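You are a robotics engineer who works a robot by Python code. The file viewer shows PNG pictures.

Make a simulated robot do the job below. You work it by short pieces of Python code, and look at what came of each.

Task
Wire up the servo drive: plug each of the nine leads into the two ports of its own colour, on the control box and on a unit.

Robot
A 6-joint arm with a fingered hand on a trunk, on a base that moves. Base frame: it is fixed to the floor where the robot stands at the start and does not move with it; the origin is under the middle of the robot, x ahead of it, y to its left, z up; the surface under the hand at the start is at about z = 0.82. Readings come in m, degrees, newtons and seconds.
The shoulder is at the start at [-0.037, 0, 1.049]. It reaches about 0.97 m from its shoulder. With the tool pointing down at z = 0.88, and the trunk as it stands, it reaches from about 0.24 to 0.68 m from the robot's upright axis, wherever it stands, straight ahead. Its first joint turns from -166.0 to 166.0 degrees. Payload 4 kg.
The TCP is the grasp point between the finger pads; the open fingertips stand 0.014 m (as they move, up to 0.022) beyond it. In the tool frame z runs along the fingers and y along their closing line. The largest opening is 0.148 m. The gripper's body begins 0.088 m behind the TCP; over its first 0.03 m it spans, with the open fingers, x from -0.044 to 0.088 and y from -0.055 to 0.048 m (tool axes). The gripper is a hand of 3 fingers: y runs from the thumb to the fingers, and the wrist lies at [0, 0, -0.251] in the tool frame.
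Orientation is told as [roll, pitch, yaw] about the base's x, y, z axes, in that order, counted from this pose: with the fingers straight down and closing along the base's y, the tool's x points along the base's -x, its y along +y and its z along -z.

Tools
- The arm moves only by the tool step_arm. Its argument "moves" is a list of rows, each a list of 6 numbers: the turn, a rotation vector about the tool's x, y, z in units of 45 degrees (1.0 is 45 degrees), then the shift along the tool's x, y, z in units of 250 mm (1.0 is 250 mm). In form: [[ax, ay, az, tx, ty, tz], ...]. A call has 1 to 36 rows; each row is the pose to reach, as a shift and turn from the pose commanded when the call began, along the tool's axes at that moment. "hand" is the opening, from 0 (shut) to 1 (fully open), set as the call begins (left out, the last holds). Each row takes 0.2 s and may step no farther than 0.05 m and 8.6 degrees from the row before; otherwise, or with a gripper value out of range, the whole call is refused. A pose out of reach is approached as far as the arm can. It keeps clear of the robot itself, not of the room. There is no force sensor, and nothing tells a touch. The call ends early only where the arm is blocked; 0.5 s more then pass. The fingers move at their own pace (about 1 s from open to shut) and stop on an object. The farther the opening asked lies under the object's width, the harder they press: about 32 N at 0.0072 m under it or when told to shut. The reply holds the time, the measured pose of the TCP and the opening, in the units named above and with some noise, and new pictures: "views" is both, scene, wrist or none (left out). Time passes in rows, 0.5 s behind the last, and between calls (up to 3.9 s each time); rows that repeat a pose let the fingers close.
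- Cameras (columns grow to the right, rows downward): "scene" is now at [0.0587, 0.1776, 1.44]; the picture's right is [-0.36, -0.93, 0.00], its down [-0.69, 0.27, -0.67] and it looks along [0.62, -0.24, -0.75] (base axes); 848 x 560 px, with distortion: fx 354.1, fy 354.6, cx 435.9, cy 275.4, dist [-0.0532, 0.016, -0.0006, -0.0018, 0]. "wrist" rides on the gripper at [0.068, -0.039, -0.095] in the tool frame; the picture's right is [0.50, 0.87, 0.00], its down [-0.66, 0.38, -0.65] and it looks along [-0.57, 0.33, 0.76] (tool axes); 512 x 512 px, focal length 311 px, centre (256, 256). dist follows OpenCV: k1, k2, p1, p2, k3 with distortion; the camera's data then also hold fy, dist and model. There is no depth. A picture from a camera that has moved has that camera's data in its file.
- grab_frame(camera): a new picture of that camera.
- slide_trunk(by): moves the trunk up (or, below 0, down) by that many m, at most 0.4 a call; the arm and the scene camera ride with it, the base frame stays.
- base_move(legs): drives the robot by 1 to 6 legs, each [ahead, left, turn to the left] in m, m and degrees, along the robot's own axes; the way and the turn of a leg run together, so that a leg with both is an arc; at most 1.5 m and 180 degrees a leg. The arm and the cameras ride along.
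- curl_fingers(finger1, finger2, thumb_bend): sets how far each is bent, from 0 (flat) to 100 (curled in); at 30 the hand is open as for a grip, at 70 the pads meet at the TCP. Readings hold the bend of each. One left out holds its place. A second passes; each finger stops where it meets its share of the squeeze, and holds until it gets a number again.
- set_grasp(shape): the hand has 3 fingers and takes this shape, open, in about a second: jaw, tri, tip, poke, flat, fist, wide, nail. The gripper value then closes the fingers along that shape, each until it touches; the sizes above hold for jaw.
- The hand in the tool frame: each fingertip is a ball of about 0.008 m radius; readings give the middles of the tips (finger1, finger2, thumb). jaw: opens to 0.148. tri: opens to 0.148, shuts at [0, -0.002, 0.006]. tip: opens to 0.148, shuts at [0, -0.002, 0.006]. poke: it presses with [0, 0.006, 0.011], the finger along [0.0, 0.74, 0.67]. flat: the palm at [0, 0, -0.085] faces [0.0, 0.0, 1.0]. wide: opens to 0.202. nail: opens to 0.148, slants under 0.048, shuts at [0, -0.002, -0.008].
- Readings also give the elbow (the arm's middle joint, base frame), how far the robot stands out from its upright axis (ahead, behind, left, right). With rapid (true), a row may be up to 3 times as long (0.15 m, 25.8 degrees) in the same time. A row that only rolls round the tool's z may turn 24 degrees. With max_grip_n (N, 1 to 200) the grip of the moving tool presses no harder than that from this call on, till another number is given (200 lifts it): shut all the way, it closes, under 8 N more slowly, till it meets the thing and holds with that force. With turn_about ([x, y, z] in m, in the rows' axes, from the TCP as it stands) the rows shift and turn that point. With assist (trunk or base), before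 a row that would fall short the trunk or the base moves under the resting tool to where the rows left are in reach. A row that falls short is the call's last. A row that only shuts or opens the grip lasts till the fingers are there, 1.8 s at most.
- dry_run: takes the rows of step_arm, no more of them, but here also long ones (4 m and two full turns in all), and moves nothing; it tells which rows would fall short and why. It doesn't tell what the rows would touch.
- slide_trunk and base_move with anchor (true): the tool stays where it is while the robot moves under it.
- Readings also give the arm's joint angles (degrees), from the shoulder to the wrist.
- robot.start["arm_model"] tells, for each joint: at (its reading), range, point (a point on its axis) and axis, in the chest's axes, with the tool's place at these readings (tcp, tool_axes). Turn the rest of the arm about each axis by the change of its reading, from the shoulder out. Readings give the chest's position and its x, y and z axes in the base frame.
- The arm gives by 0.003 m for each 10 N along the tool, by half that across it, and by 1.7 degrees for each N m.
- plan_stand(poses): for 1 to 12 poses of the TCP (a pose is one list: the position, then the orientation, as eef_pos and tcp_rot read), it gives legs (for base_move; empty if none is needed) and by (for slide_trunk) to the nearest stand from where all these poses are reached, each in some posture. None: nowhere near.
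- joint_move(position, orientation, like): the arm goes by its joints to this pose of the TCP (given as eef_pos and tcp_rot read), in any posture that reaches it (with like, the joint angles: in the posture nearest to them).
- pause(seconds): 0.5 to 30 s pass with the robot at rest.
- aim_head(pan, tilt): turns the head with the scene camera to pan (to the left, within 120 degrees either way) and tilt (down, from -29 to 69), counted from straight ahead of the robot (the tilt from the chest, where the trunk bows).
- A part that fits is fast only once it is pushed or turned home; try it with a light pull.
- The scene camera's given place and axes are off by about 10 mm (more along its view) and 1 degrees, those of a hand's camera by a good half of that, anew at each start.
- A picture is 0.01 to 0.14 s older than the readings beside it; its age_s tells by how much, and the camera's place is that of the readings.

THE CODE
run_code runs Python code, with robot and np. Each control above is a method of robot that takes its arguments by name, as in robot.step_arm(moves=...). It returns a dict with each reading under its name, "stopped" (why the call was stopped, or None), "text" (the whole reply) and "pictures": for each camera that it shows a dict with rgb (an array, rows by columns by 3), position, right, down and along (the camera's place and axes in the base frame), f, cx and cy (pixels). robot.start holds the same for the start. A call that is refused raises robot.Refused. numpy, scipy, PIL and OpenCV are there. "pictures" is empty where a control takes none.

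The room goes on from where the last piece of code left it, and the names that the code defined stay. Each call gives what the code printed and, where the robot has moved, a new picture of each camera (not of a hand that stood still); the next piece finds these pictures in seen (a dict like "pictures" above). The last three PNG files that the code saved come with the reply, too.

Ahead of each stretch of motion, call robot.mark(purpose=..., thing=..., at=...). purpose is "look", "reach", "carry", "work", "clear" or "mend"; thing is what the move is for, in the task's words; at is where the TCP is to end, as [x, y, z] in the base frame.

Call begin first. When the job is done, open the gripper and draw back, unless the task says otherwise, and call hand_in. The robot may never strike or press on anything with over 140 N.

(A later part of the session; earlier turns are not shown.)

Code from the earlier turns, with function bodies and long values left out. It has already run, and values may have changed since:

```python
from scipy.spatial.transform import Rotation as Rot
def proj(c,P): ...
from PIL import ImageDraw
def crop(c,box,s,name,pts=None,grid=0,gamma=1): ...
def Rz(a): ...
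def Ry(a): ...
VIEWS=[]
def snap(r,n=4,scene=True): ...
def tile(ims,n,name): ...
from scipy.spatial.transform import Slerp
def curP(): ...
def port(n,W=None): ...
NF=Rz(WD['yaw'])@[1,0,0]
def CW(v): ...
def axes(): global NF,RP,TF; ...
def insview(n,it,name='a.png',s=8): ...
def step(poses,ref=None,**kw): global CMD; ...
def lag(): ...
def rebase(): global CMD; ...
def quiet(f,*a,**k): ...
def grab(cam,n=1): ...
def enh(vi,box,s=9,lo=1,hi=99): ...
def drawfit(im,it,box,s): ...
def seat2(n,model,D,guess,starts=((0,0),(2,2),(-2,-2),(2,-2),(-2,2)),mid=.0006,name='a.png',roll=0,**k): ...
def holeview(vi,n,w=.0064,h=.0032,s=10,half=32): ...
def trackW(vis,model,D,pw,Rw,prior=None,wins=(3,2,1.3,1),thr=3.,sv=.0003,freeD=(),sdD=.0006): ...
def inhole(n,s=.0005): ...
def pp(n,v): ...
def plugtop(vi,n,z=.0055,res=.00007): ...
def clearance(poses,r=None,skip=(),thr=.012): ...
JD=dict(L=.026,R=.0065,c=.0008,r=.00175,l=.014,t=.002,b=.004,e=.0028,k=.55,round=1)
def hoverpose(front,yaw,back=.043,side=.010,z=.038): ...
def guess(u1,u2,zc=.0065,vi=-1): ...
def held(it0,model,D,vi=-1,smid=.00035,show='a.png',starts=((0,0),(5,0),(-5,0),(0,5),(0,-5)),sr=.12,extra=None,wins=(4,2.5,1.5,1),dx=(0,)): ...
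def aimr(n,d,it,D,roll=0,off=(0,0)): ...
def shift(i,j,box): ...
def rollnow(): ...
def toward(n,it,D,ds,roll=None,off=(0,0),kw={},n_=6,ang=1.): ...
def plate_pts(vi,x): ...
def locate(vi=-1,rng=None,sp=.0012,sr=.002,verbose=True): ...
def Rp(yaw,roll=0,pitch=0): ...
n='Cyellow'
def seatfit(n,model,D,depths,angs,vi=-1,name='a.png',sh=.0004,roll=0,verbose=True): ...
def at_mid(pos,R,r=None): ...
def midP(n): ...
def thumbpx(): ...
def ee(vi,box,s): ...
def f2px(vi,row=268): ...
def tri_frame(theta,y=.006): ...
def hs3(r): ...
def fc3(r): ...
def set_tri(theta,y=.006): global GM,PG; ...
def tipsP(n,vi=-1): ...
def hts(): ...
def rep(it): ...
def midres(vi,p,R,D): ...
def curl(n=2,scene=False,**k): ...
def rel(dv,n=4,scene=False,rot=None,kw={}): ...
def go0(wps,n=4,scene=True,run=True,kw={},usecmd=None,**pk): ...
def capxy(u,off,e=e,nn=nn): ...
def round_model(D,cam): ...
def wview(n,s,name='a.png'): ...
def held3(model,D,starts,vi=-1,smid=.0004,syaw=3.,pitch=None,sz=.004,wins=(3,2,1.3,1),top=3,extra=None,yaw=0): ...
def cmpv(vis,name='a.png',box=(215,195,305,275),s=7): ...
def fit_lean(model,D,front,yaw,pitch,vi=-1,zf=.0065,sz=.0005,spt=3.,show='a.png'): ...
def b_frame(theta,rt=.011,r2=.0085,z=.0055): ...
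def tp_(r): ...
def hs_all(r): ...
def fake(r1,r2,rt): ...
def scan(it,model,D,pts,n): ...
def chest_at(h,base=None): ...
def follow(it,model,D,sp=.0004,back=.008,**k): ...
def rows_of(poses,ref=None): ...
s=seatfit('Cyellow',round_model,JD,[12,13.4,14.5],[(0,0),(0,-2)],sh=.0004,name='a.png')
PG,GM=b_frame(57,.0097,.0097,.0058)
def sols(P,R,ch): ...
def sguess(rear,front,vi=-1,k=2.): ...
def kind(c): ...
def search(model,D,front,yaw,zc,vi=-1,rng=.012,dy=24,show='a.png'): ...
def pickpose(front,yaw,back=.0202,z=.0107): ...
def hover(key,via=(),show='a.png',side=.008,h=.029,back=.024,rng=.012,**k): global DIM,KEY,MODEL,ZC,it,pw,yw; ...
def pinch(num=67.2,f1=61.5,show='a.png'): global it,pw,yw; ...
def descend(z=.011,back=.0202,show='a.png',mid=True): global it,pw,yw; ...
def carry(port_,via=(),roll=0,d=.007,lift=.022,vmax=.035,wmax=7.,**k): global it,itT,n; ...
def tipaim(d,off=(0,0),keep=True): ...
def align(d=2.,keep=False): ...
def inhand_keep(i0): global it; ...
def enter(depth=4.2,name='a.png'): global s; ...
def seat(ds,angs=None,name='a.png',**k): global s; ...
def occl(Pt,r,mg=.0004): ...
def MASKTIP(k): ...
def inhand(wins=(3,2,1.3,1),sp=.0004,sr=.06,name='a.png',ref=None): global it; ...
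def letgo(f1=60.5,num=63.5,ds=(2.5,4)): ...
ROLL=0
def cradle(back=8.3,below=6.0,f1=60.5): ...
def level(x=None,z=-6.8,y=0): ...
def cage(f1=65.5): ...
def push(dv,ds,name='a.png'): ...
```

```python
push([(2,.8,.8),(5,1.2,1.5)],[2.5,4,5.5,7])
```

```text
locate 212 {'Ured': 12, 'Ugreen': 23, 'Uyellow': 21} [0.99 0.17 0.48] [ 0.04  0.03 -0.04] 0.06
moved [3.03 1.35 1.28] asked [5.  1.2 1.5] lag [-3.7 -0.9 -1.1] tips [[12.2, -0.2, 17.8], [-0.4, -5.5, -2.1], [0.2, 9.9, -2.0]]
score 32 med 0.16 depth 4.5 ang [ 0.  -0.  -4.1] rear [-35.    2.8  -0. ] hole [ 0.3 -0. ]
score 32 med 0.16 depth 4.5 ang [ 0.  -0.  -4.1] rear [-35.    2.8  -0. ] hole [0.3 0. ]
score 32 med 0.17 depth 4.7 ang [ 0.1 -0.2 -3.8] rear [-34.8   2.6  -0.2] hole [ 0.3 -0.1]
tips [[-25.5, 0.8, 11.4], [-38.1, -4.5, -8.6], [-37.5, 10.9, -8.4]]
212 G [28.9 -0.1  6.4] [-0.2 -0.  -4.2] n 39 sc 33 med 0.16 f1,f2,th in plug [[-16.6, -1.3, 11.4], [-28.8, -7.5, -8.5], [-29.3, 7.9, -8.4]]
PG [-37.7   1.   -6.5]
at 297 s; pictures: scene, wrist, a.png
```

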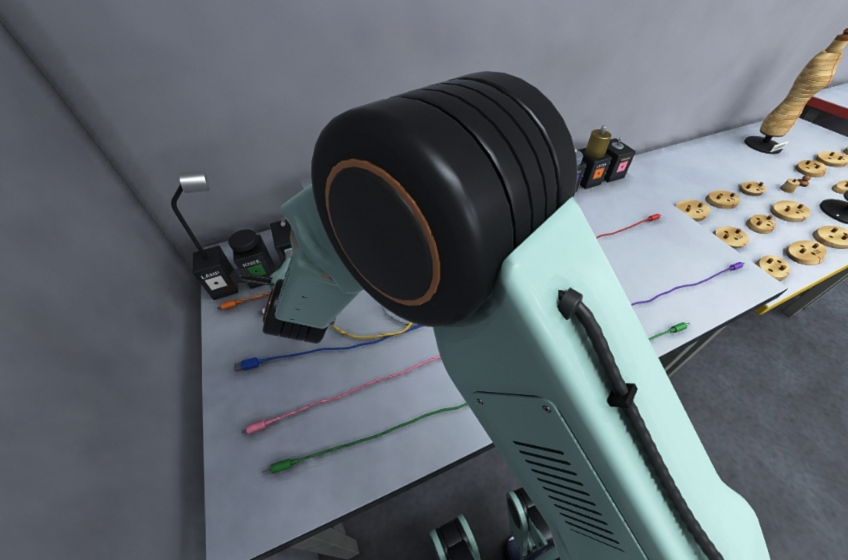

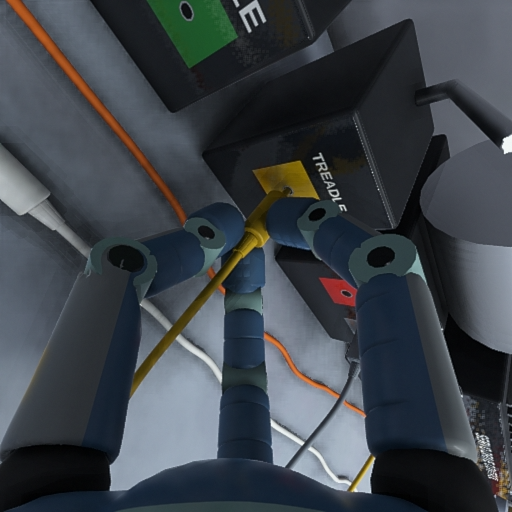

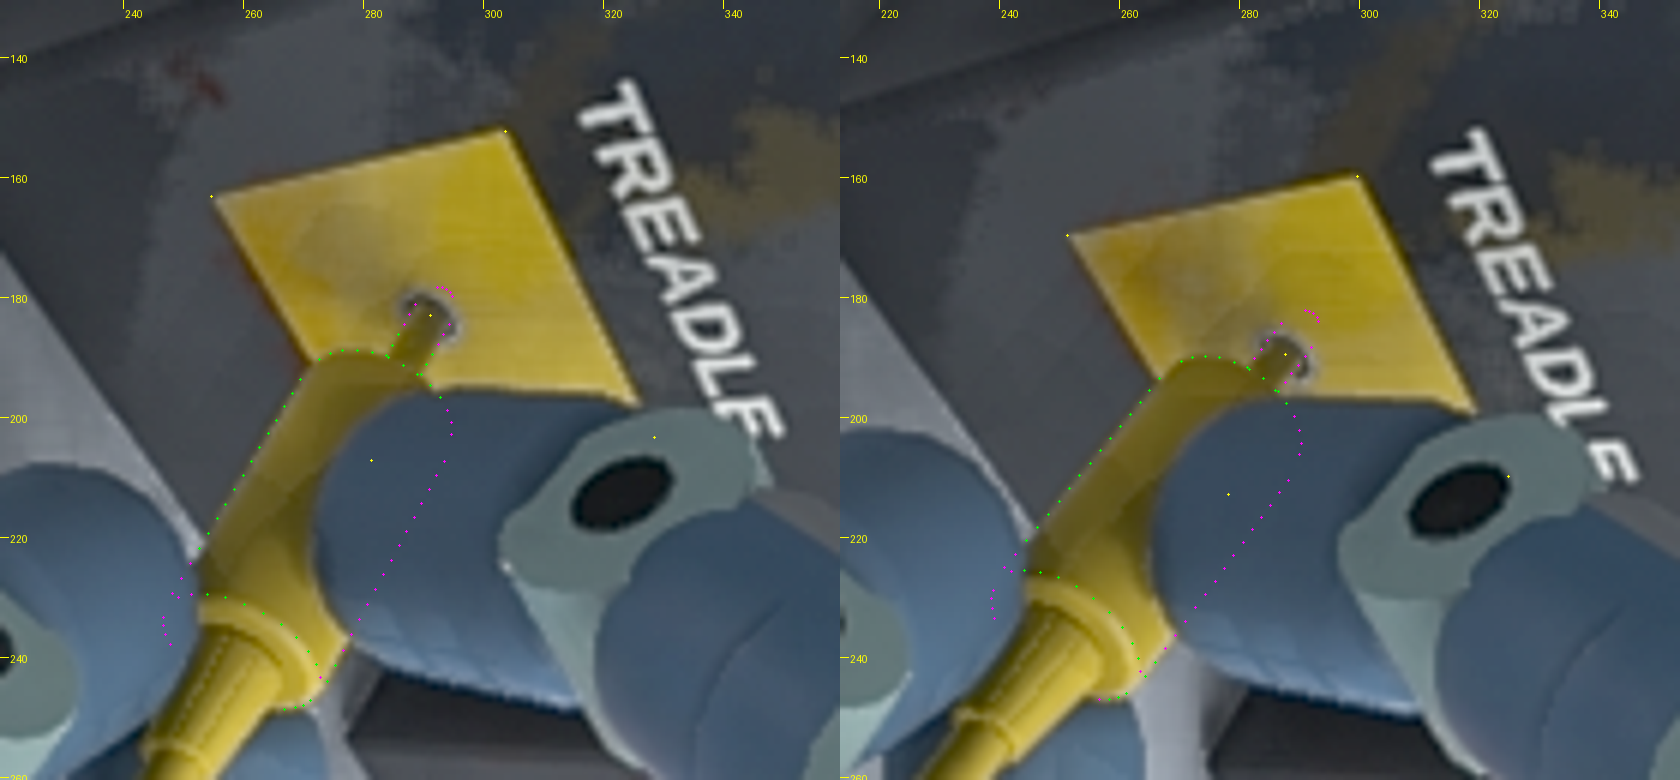

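```python
push([(2,-1.3,.4),(5,-1.8,.8)],[5,6.5,8,10])
```

```text
locate 213 {'Ured': 17, 'Ugreen': 23, 'Uyellow': 19} [0.92 0.49 1.28] [ 0.08  0.08 -0.1 ] 0.07
moved [ 3.03 -1.64  1.23] asked [ 5.  -1.8  0.8] lag [-5.7 -0.8 -0.7] tips [[12.3, 0.3, 18.8], [-0.2, -8.9, -0.3], [0.2, 8.3, 1.2]]
score 25 med 0.11 depth 7.2 ang [-0.   2.5  2.7] rear [-32.4  -1.8   1.7] hole [-0.3  0.3]
score 23 med 0.19 depth 10.0 ang [-0.  -0.7  6. ] rear [-29.4  -3.2  -0.2] hole [-0.1  0.2]
score 22 med 0.15 depth 8.2 ang [-0.2 -3.8  6.3] rear [-31.1  -3.9  -1.7] hole [-0.5  0.3]
tips [[-22.3, -0.4, 13.6], [-34.9, -9.6, -5.6], [-34.5, 7.7, -4.0]]
213 G [28.5 -0.   5.8] [-0.2  2.5  2.5] n 32 sc 26 med 0.11 f1,f2,th in plug [[-16.7, 1.0, 12.3], [-28.7, -7.6, -7.4], [-27.6, 9.6, -5.8]]
PG [-34.7  -0.6  -5.2]
at 298 s; pictures: scene, wrist, a.png
```

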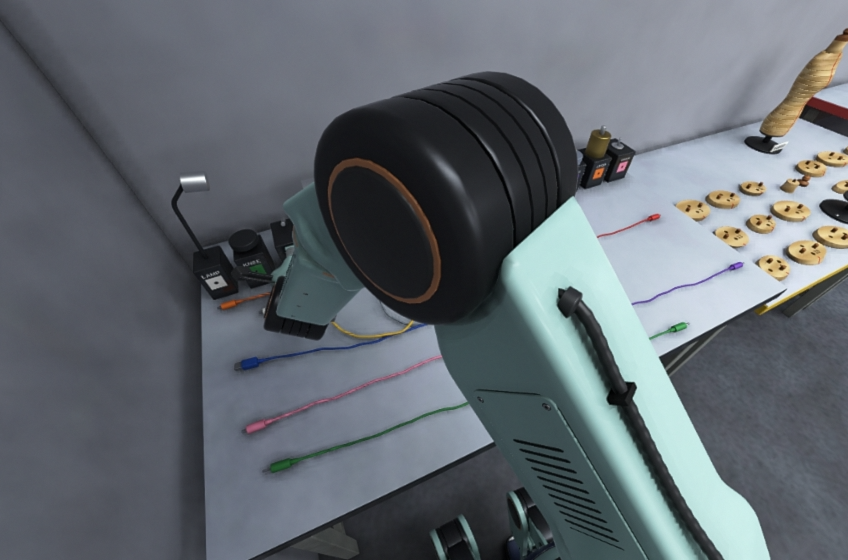

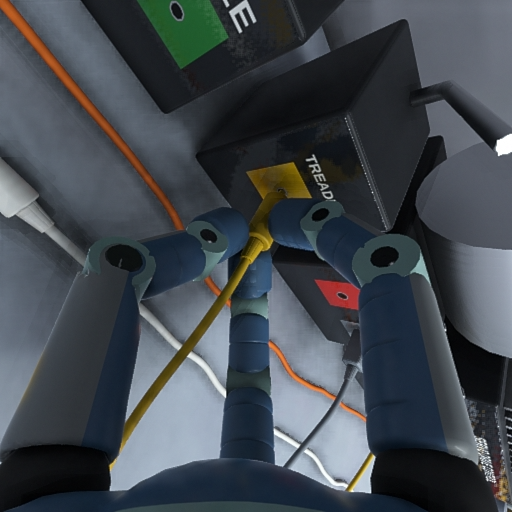

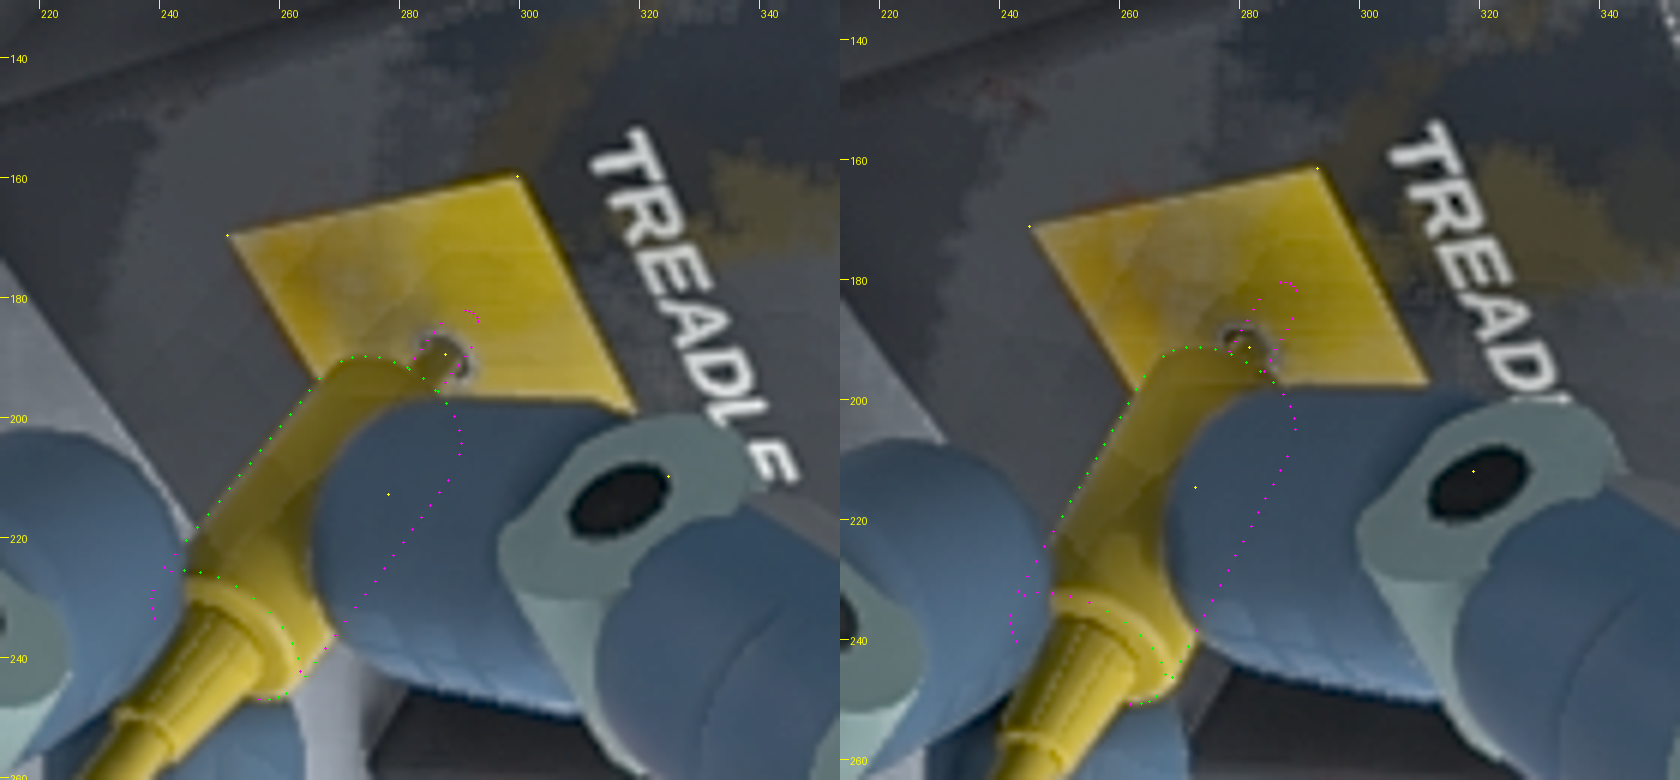

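```python
push([(2.5,.7,0),(5,.9,0),(7,.9,0)],[9,11,12.5,13.4])
```

```text
locate 214 {'Ured': 22, 'Ugreen': 27, 'Uyellow': 12} [ 0.24  0.27 -0.78] [ 0.05  0.   -0.07] 0.07
moved [8.37 0.9  0.04] asked [7.  0.9 0. ] lag [-4.3 -0.8 -0.7] tips [[11.8, 0.2, 16.9], [1.1, -9.6, -1.1], [1.1, 9.4, -1.1]]
score 24 med 0.23 depth 9.6 ang [-0.  -1.   6.8] rear [-29.7  -3.9  -0.4] hole [-0.3  0.1]
score 22 med 0.25 depth 12.3 ang [-0.2 -3.5  8.9] rear [-26.8  -4.5  -1.4] hole [-0.3  0.2]
score 17 med 0.23 depth 11.8 ang [-0.1 -2.2  7.2] rear [-27.5  -3.8  -0.7] hole [-0.3  0.3]
tips [[-14.4, 0.5, 11.7], [-25.2, -9.3, -6.3], [-25.2, 9.6, -6.2]]
214 G [22.6 -1.   5.3] [-0.2 -1.1  6.7] n 32 sc 24 med 0.23 f1,f2,th in plug [[-10.4, 2.4, 11.8], [-22.5, -6.0, -6.0], [-20.3, 12.9, -5.9]]
PG [-26.3   0.3  -5.2]
at 299 s; pictures: scene, wrist, a.png
```

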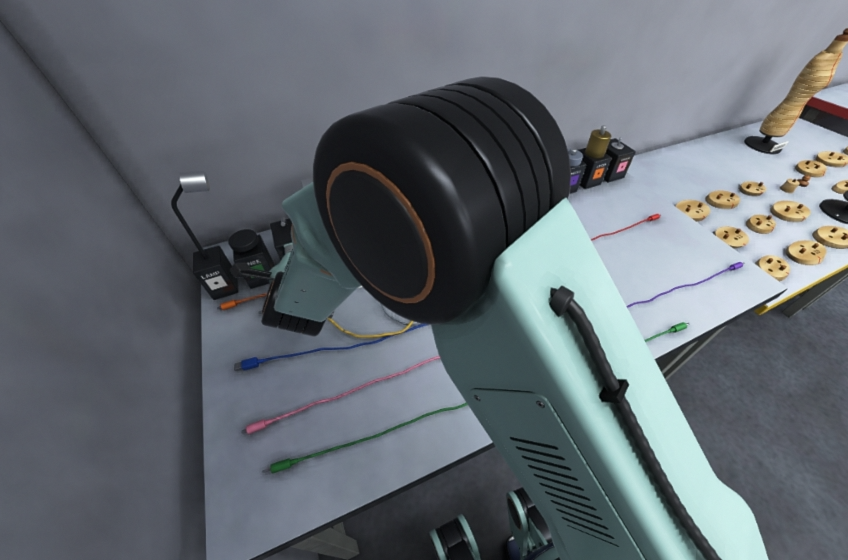

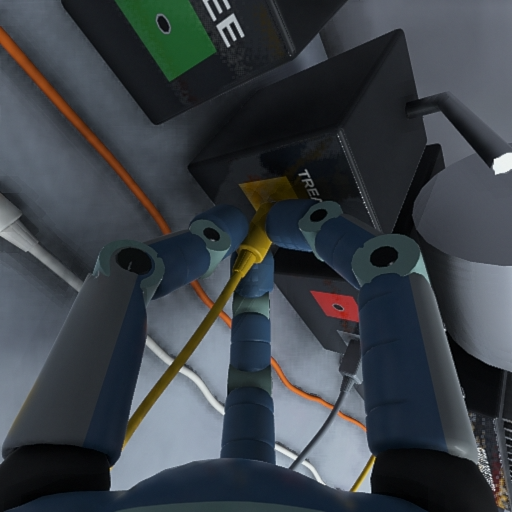

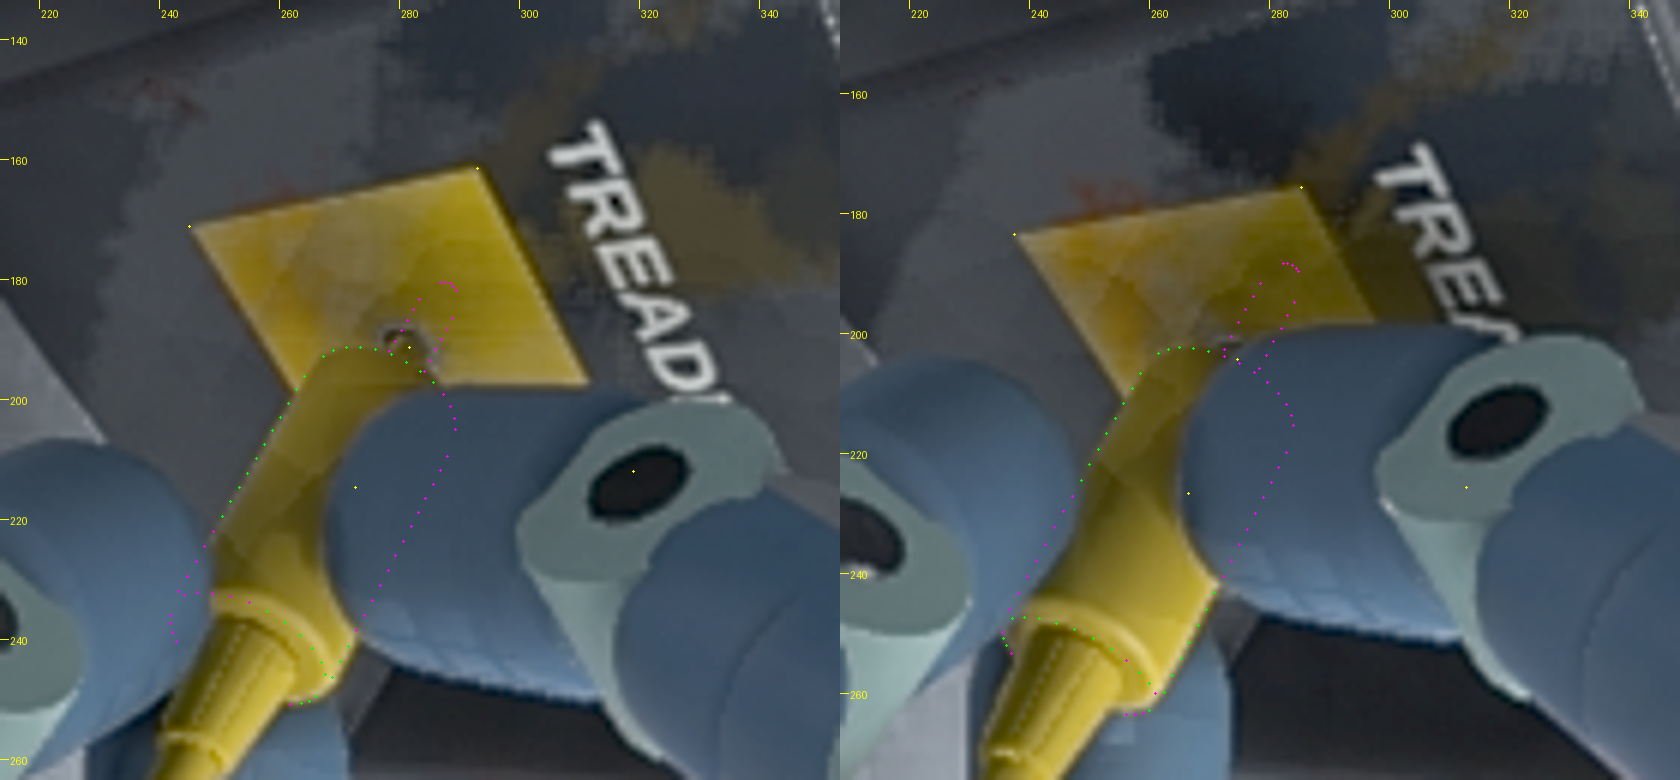

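```python
rel([(-1.5,0,0),(-2.8,0,0)],n=2)
v=curl(finger1=61.5,finger2=63.5,thumb_bend=63.5,n=10);seat([4,7,9.5,12],[(0,0),(0,-6),(4,-2)]);print('PG',((curP()[0]-port(n))@RP*1000).round(1))
```

```text
locate 215 {'Ured': 22, 'Ugreen': 26, 'Uyellow': 12} [0.82 0.4  0.15] [ 0.04 -0.04  0.01] 0.07
moved [ 0.16 -0.64 -0.  ] asked [-2.8  0.   0. ] lag [-1.4 -1.4 -0.7] tips [[12.6, -1.0, 16.8], [0.9, -9.1, -1.0], [0.5, 9.0, 0.1]]
locate 216 {'Ured': 29, 'Ugreen': 25, 'Uyellow': 14} [ 0.03 -0.16  0.91] [ 0.05 -0.   -0.05] 0.08
bend [61.0, 63.0, 62.0] tips [[16.2, 0.2, 24.7], [-4.0, -17.8, -5.2], [-2.8, 19.1, -5.7]] lag [-0.6 -1.4 -2. ]
score 48 med 0.16 depth 8.9 ang [0.  0.3 1. ] rear [-30.7  -0.5   0.5] hole [0.  0.3]
score 43 med 0.18 depth 9.4 ang [ 0.  -3.1  3.5] rear [-30.1  -1.8  -1.1] hole [0.  0.5]
score 37 med 0.32 depth 9.3 ang [-0.2 -4.7  4.7] rear [-30.   -2.6  -2.2] hole [-0.1  0.3]
tips [[-9.2, -0.3, 18.2], [-29.3, -18.2, -11.8], [-28.2, 18.7, -12.1]]
216 G [20.9  0.4  6.9] [-0.2  0.4  1. ] n 55 sc 48 med 0.16 f1,f2,th in plug [[-4.8, -0.1, 17.8], [-25.1, -17.7, -12.3], [-23.2, 19.2, -12.7]]
PG [-25.4  -0.4  -6.5]
at 301 s; pictures: scene, wrist, a.png
```

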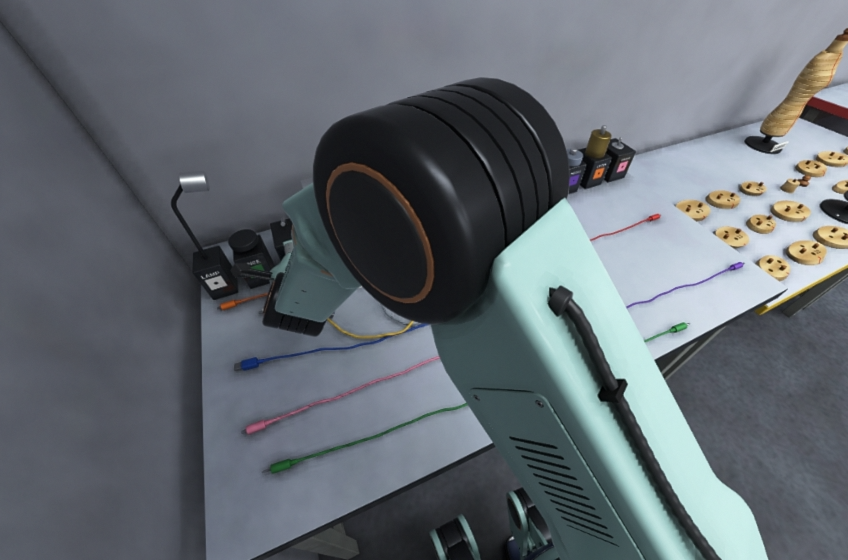

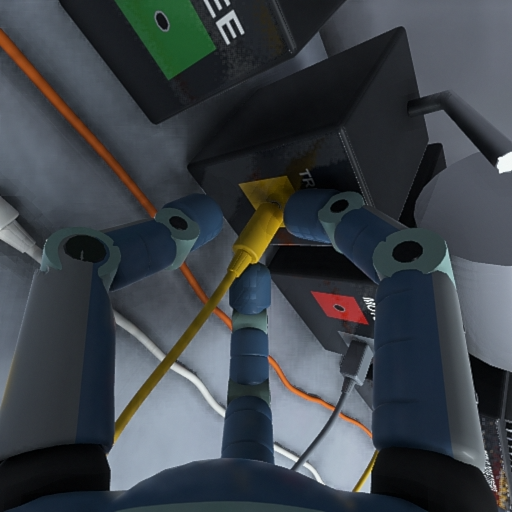

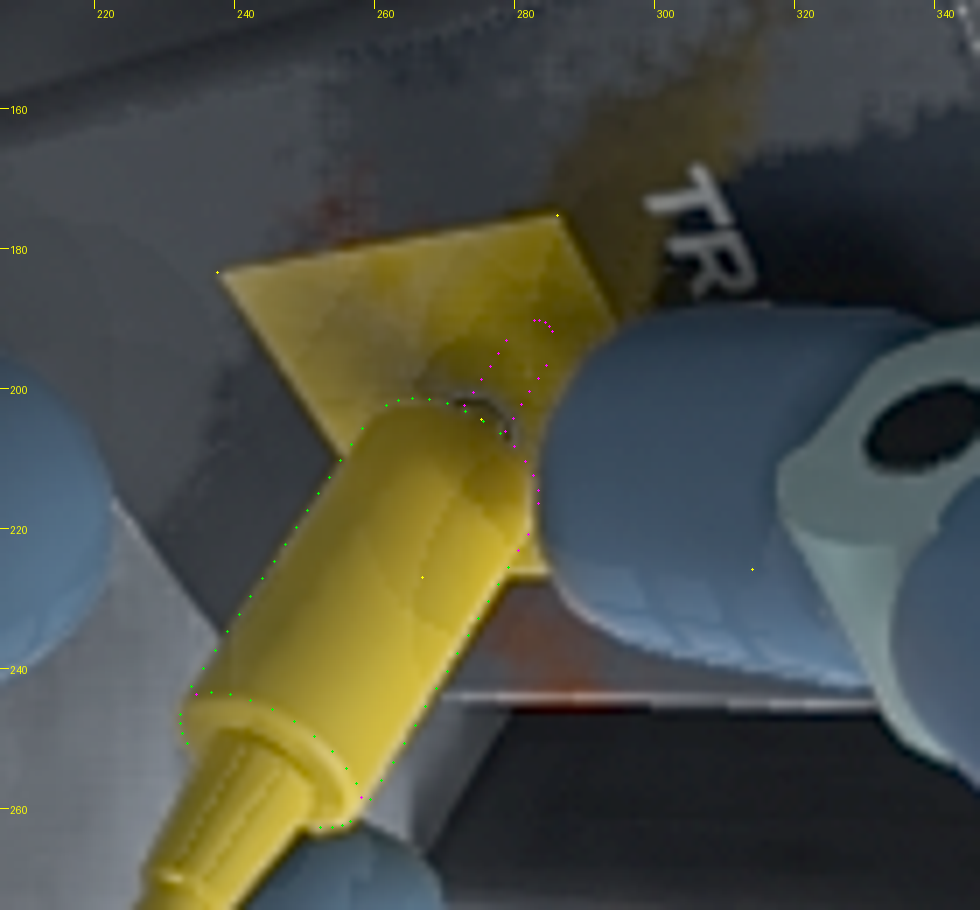

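```python
def gotoP(g,mid=None,**kw):
    rebase();P,R=curP();p0=(P-port(n))@RP*1000;g=np.array(g,float);R1=Rp(0,ROLL);sl=Slerp([0,1],Rot.from_matrix([R,R1]))
    W=[(.5,.5,.15),(.9,.9,.5),(1,1,.85),(1,1,1)] if abs(g[2]-p0[2])>6 else [(.3,.3,.3),(.8,.8,.8),(1,1,1)]
    poses=[(pp(n,p0+(g-p0)*np.array(w)),sl(w[0]).as_matrix()) for w in W];clearance(poses,skip=(n,),thr=.004)
    r=step(poses,**kw);snap(r,4,False);locate(verbose=False);print('PG',((curP()[0]-port(n))@RP*1000).round(1),'aim',g.round(1))
gotoP(s['rear']+[-8,0,-5])
quiet(seat,[9],name=None);print(s['rear'].round(1));im0=insview(n,s,None,s=6)
v=curl(finger1=66,finger2=70.5,thumb_bend=70.5,n=6);seat([9,10.5],[(0,0),(0,-3)],name=None);print('PG',((curP()[0]-port(n))@RP*1000).round(1));tile([im0,insview(n,s,None,s=6)],2,'a.png')
```

```text
clearance mm: {}
PG [-39.4  -0.8  -3.4] aim [-38.7  -0.5  -4.5]
[-30.9  -0.4   0.6]
locate 218 {'Ured': 12, 'Ugreen': 21, 'Uyellow': 22} [ 1.    0.7  -0.04] [ 0.05 -0.01  0.01] 0.06
bend [66.0, 70.0, 68.0] tips [[11.8, 0.6, 17.3], [0.7, -6.2, 0.4], [0.1, 8.1, 0.3]] lag [-0.3 -0.7  0.5]
score 27 med 0.13 depth 8.5 ang [-0.   2.   1.9] rear [-31.1  -1.5   1.3] hole [-0.5  0.3]
score 27 med 0.15 depth 9.8 ang [-0.  -0.5  4.3] rear [-29.7  -2.5   0. ] hole [-0.2  0.3]
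score 23 med 0.14 depth 8.9 ang [-0.   5.2 -0.4] rear [-30.6  -0.3   3. ] hole [-0.5  0.2]
tips [[-27.3, -0.7, 13.3], [-38.3, -7.5, -3.7], [-39.0, 6.8, -3.7]]
218 G [34.1  0.6  4.4] [-0.2  2.   1.8] n 33 sc 28 med 0.13 f1,f2,th in plug [[-22.8, 0.6, 12.1], [-33.5, -5.7, -5.2], [-33.6, 8.6, -5.3]]
PG [-39.1  -1.3  -4. ]
at 303 s; pictures: scene, wrist, a.png
```

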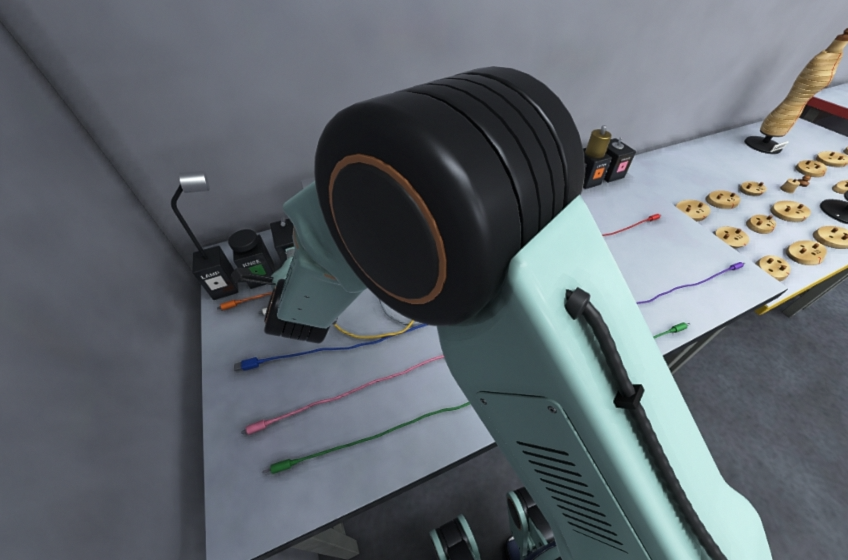

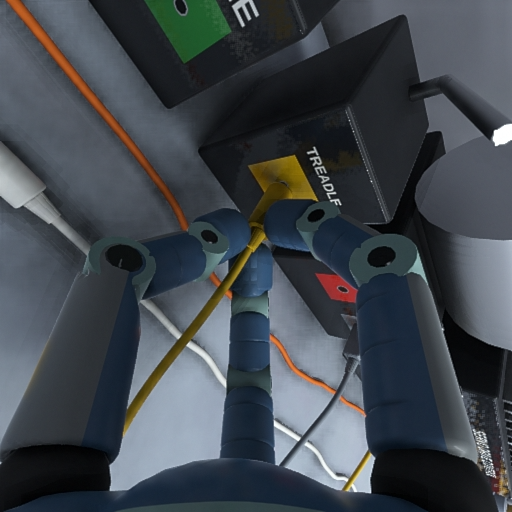

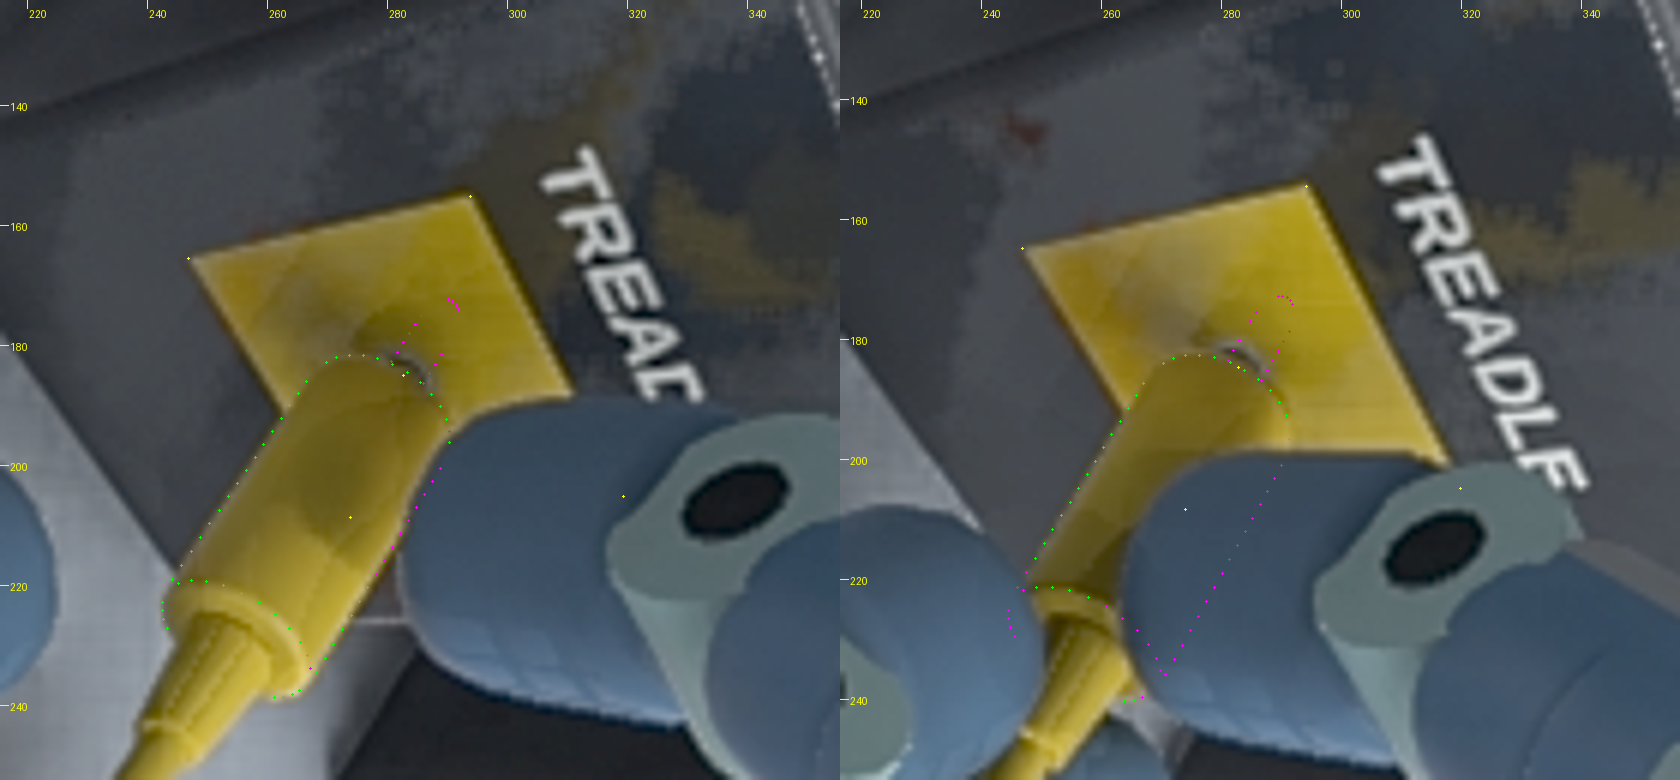

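```python
push([(3,.8,0),(6.5,1.2,0),(10,1.2,0)],[11,12.5,13.4])
```

```text
locate 219 {'Ured': 16, 'Ugreen': 24, 'Uyellow': 19} [-0.51  0.52  0.09] [ 0.01 -0.04  0.03] 0.05
moved [ 2.84  2.14 -0.93] asked [10.   1.2  0. ] lag [-7.5  0.2 -0.4] tips [[12.2, 1.1, 17.0], [1.7, -9.2, -0.5], [3.3, 6.5, -1.0]]
score 24 med 0.15 depth 8.9 ang [-0.1  5.3 -4.2] rear [-30.5   2.    3. ] hole [-0.2  0.1]
score 24 med 0.12 depth 8.9 ang [-0.2  4.7 -3.9] rear [-30.5   1.8   2.5] hole [-0.3  0. ]
score 22 med 0.15 depth 10.2 ang [ 0.  -2.1  1.8] rear [-29.4  -0.9  -1.1] hole [0. 0.]
tips [[-23.9, 1.9, 12.0], [-34.5, -8.4, -5.5], [-32.9, 7.4, -5.9]]
219 G [31.8 -0.8  5.6] [-0.2  5.1 -4.3] n 31 sc 24 med 0.15 f1,f2,th in plug [[-20.6, 0.3, 9.6], [-28.7, -10.6, -8.7], [-28.2, 5.1, -9.1]]
PG [-36.2   0.9  -4.9]
at 304 s; pictures: scene, wrist, a.png
```

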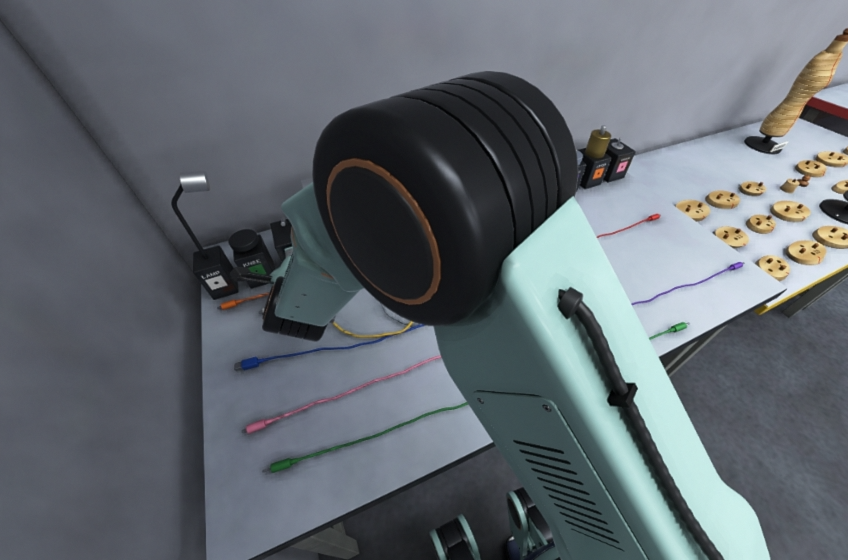

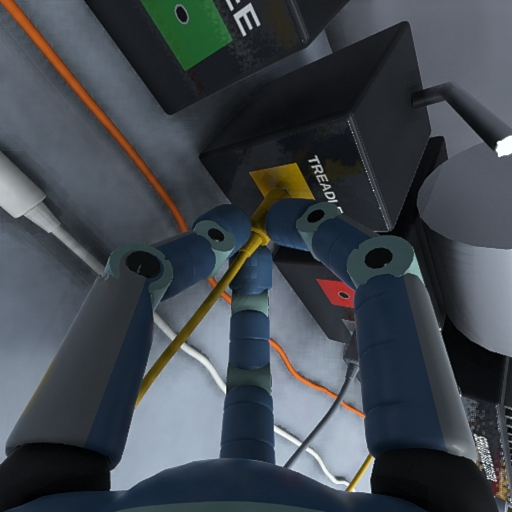

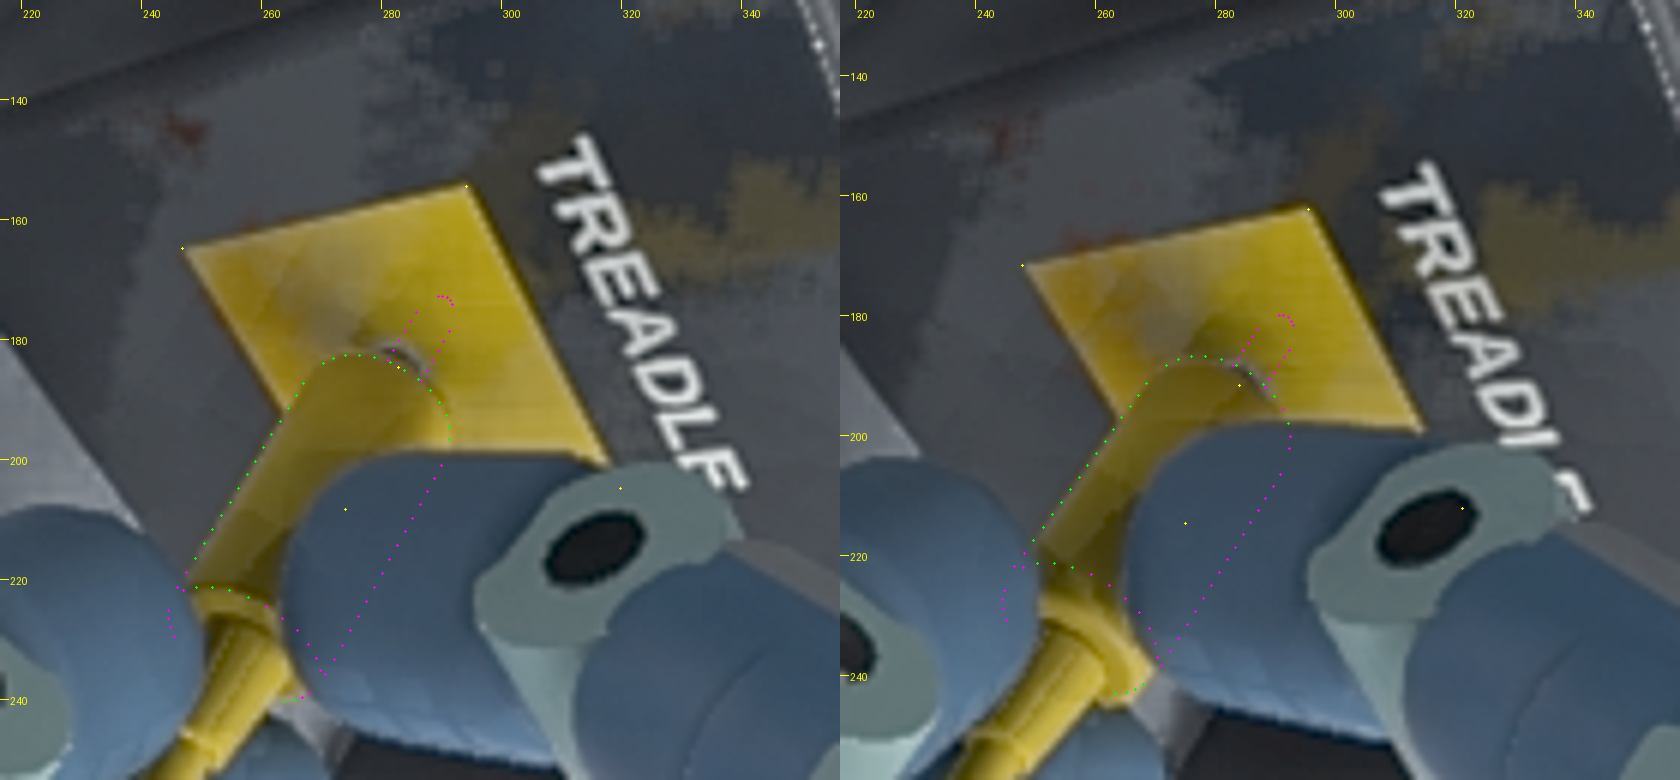

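```python
insview(n,s,'a.png',s=7)
print(s['rear'],s['depth'],lag())
```

```text
[-30.4518   2.0474   2.9608] 8.8735714566522 [-7.5  0.2 -0.4]
at 304 s; pictures: a.png
```

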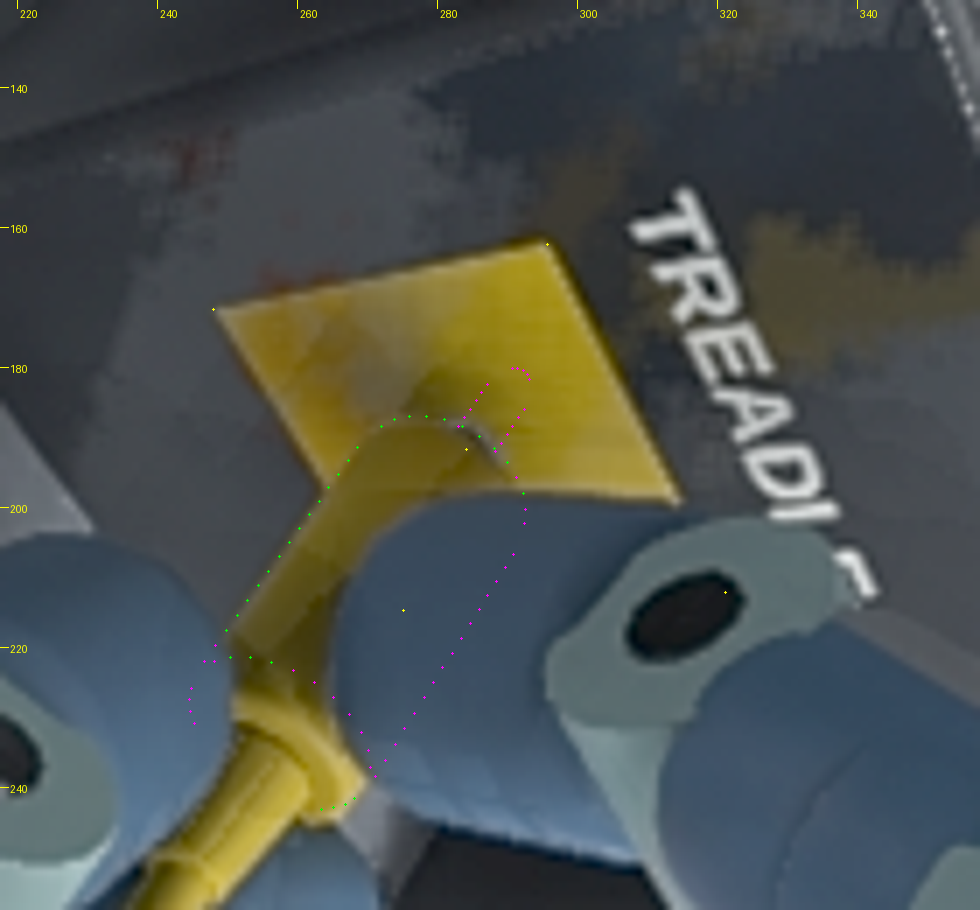

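```python
print(tipsP(n), tipsP(n,218), tipsP(n,217))
```

```text
[[-23.9   1.9  12. ]
 [-34.5  -8.4  -5.5]
 [-32.9   7.4  -5.9]] [[-27.3  -0.7  13.3]
 [-38.3  -7.5  -3.7]
 [-39.    6.8  -3.7]] [[-23.2  -0.7  21.4]
 [-43.3 -18.6  -8.6]
 [-42.4  17.8  -7.7]]
at 304 s; pictures: none, as the robot has not moved
```

```python
robot.mark(purpose='work',thing='yellow lead plug',at=[float(x) for x in pp(n,(-32,0,-5))])
push([(0.5,1.3,0.8),(2.6,1.0,0.8)],[10,12,13.4])
```

```text
locate 220 {'Ured': 14, 'Ugreen': 26, 'Uyellow': 17} [ 0.09  1.15 -0.26] [ 0.06  0.01 -0.07] 0.07
moved [4.56 0.26 0.39] asked [2.6 1.  0.8] lag [-5.5 -0.5 -0.9] tips [[8.5, 0.2, 17.1], [-1.6, -7.0, -0.6], [-1.5, 8.7, 0.6]]
score 25 med 0.10 depth 8.5 ang [-0.3  8.7 -7.1] rear [-30.3   3.5   4.8] hole [-0.2  0.1]
score 21 med 0.26 depth 11.4 ang [-0.1 -5.1  4.7] rear [-27.9  -2.5  -2.4] hole [-0.1  0.1]
score 21 med 0.20 depth 10.2 ang [-0.1  2.9 -0.3] rear [-29.4   0.    1.5] hole [-0.2  0.1]
tips [[-23.1, 1.2, 12.5], [-33.3, -5.9, -5.2], [-33.2, 9.8, -3.9]]
220 G [27.  -0.8  5.5] [-0.4  8.4 -7.2] n 30 sc 26 med 0.1 f1,f2,th in plug [[-20.0, -1.4, 8.7], [-26.4, -9.7, -10.2], [-28.4, 5.9, -9.1]]
PG [-31.6   1.1  -4.6]
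at 305 s; pictures: scene, wrist, a.png
```

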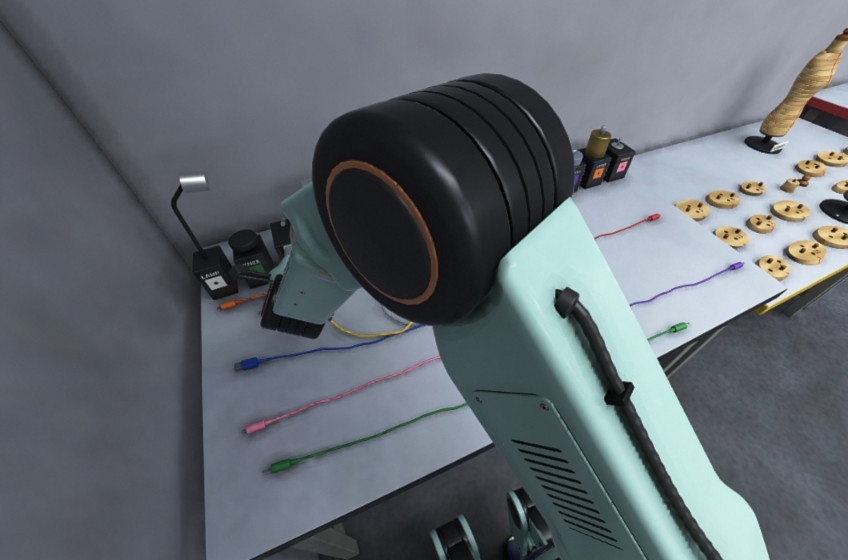

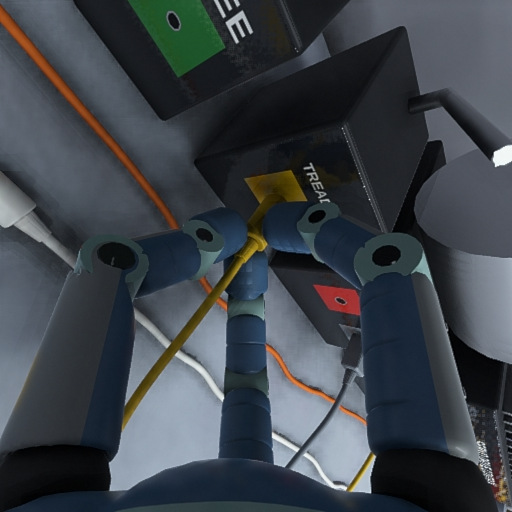

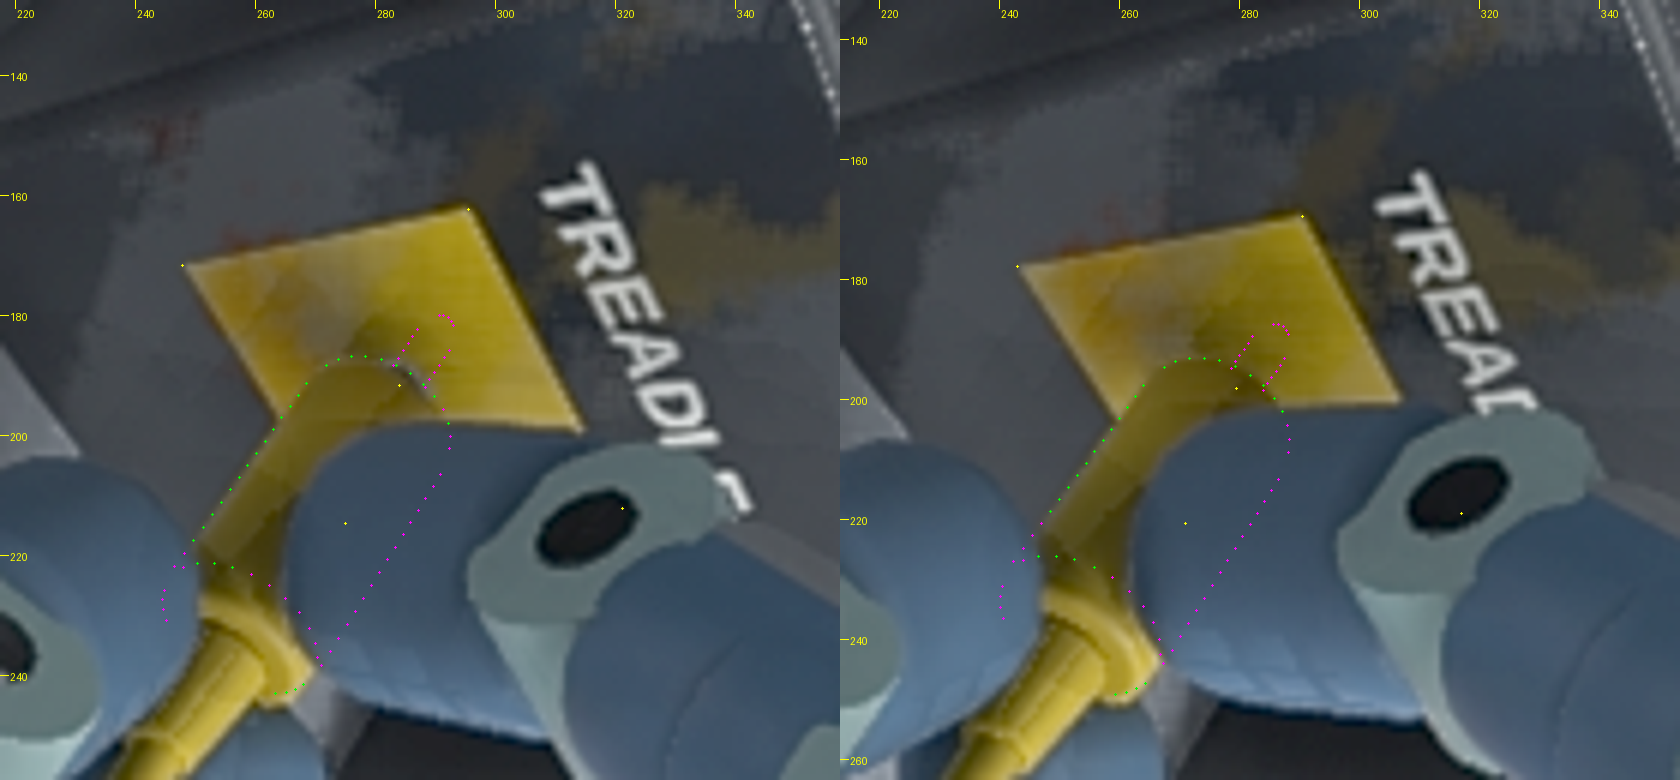

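```python
def overlay(n,ds,vi=-1,sc=7,name='a.png',yw=0,pt=0):
    vi%=len(VIEWS);c=CW(VIEWS[vi]);ims=[]
    for g_ in ds:
        Q=RP@Rz(yw)@Ry(pt);pw_=port(n)-Q[:,0]*(DIM['l']-g_/1000)
        P,T=MODEL(DIM,Q.T@(c['position']-pw_));U=np.array([proj(c,pw_+Q@p) for p in P]);m=proj(c,port(n)-NF*.013)
        box=(m[0]-45,m[1]-45,m[0]+45,m[1]+45);im=crop(c,box,sc,None,gamma=.6,grid=20);d=ImageDraw.Draw(im)
        for u in U:
            X,Y=(u[0]+.5-int(box[0]))*sc,(u[1]+.5-int(box[1]))*sc;d.ellipse([X-1,Y-1,X+1,Y+1],fill=(255,0,0))
        d.text((30,30),'depth %.1f'%g_,fill=(255,255,255));ims.append(im)
    tile(ims,len(ims),name)
overlay(n,[10,12,13.4]);print(JD)
```

```text
{'L': 0.0262, 'R': 0.0065, 'c': 0.00075, 'r': 0.0016, 'l': 0.0134, 't': 0.002, 'b': 0.0042, 'e': 0.0027, 'k': 0.55, 'round': 1, 'ci': 0.0004}
at 305 s; pictures: a.png
```

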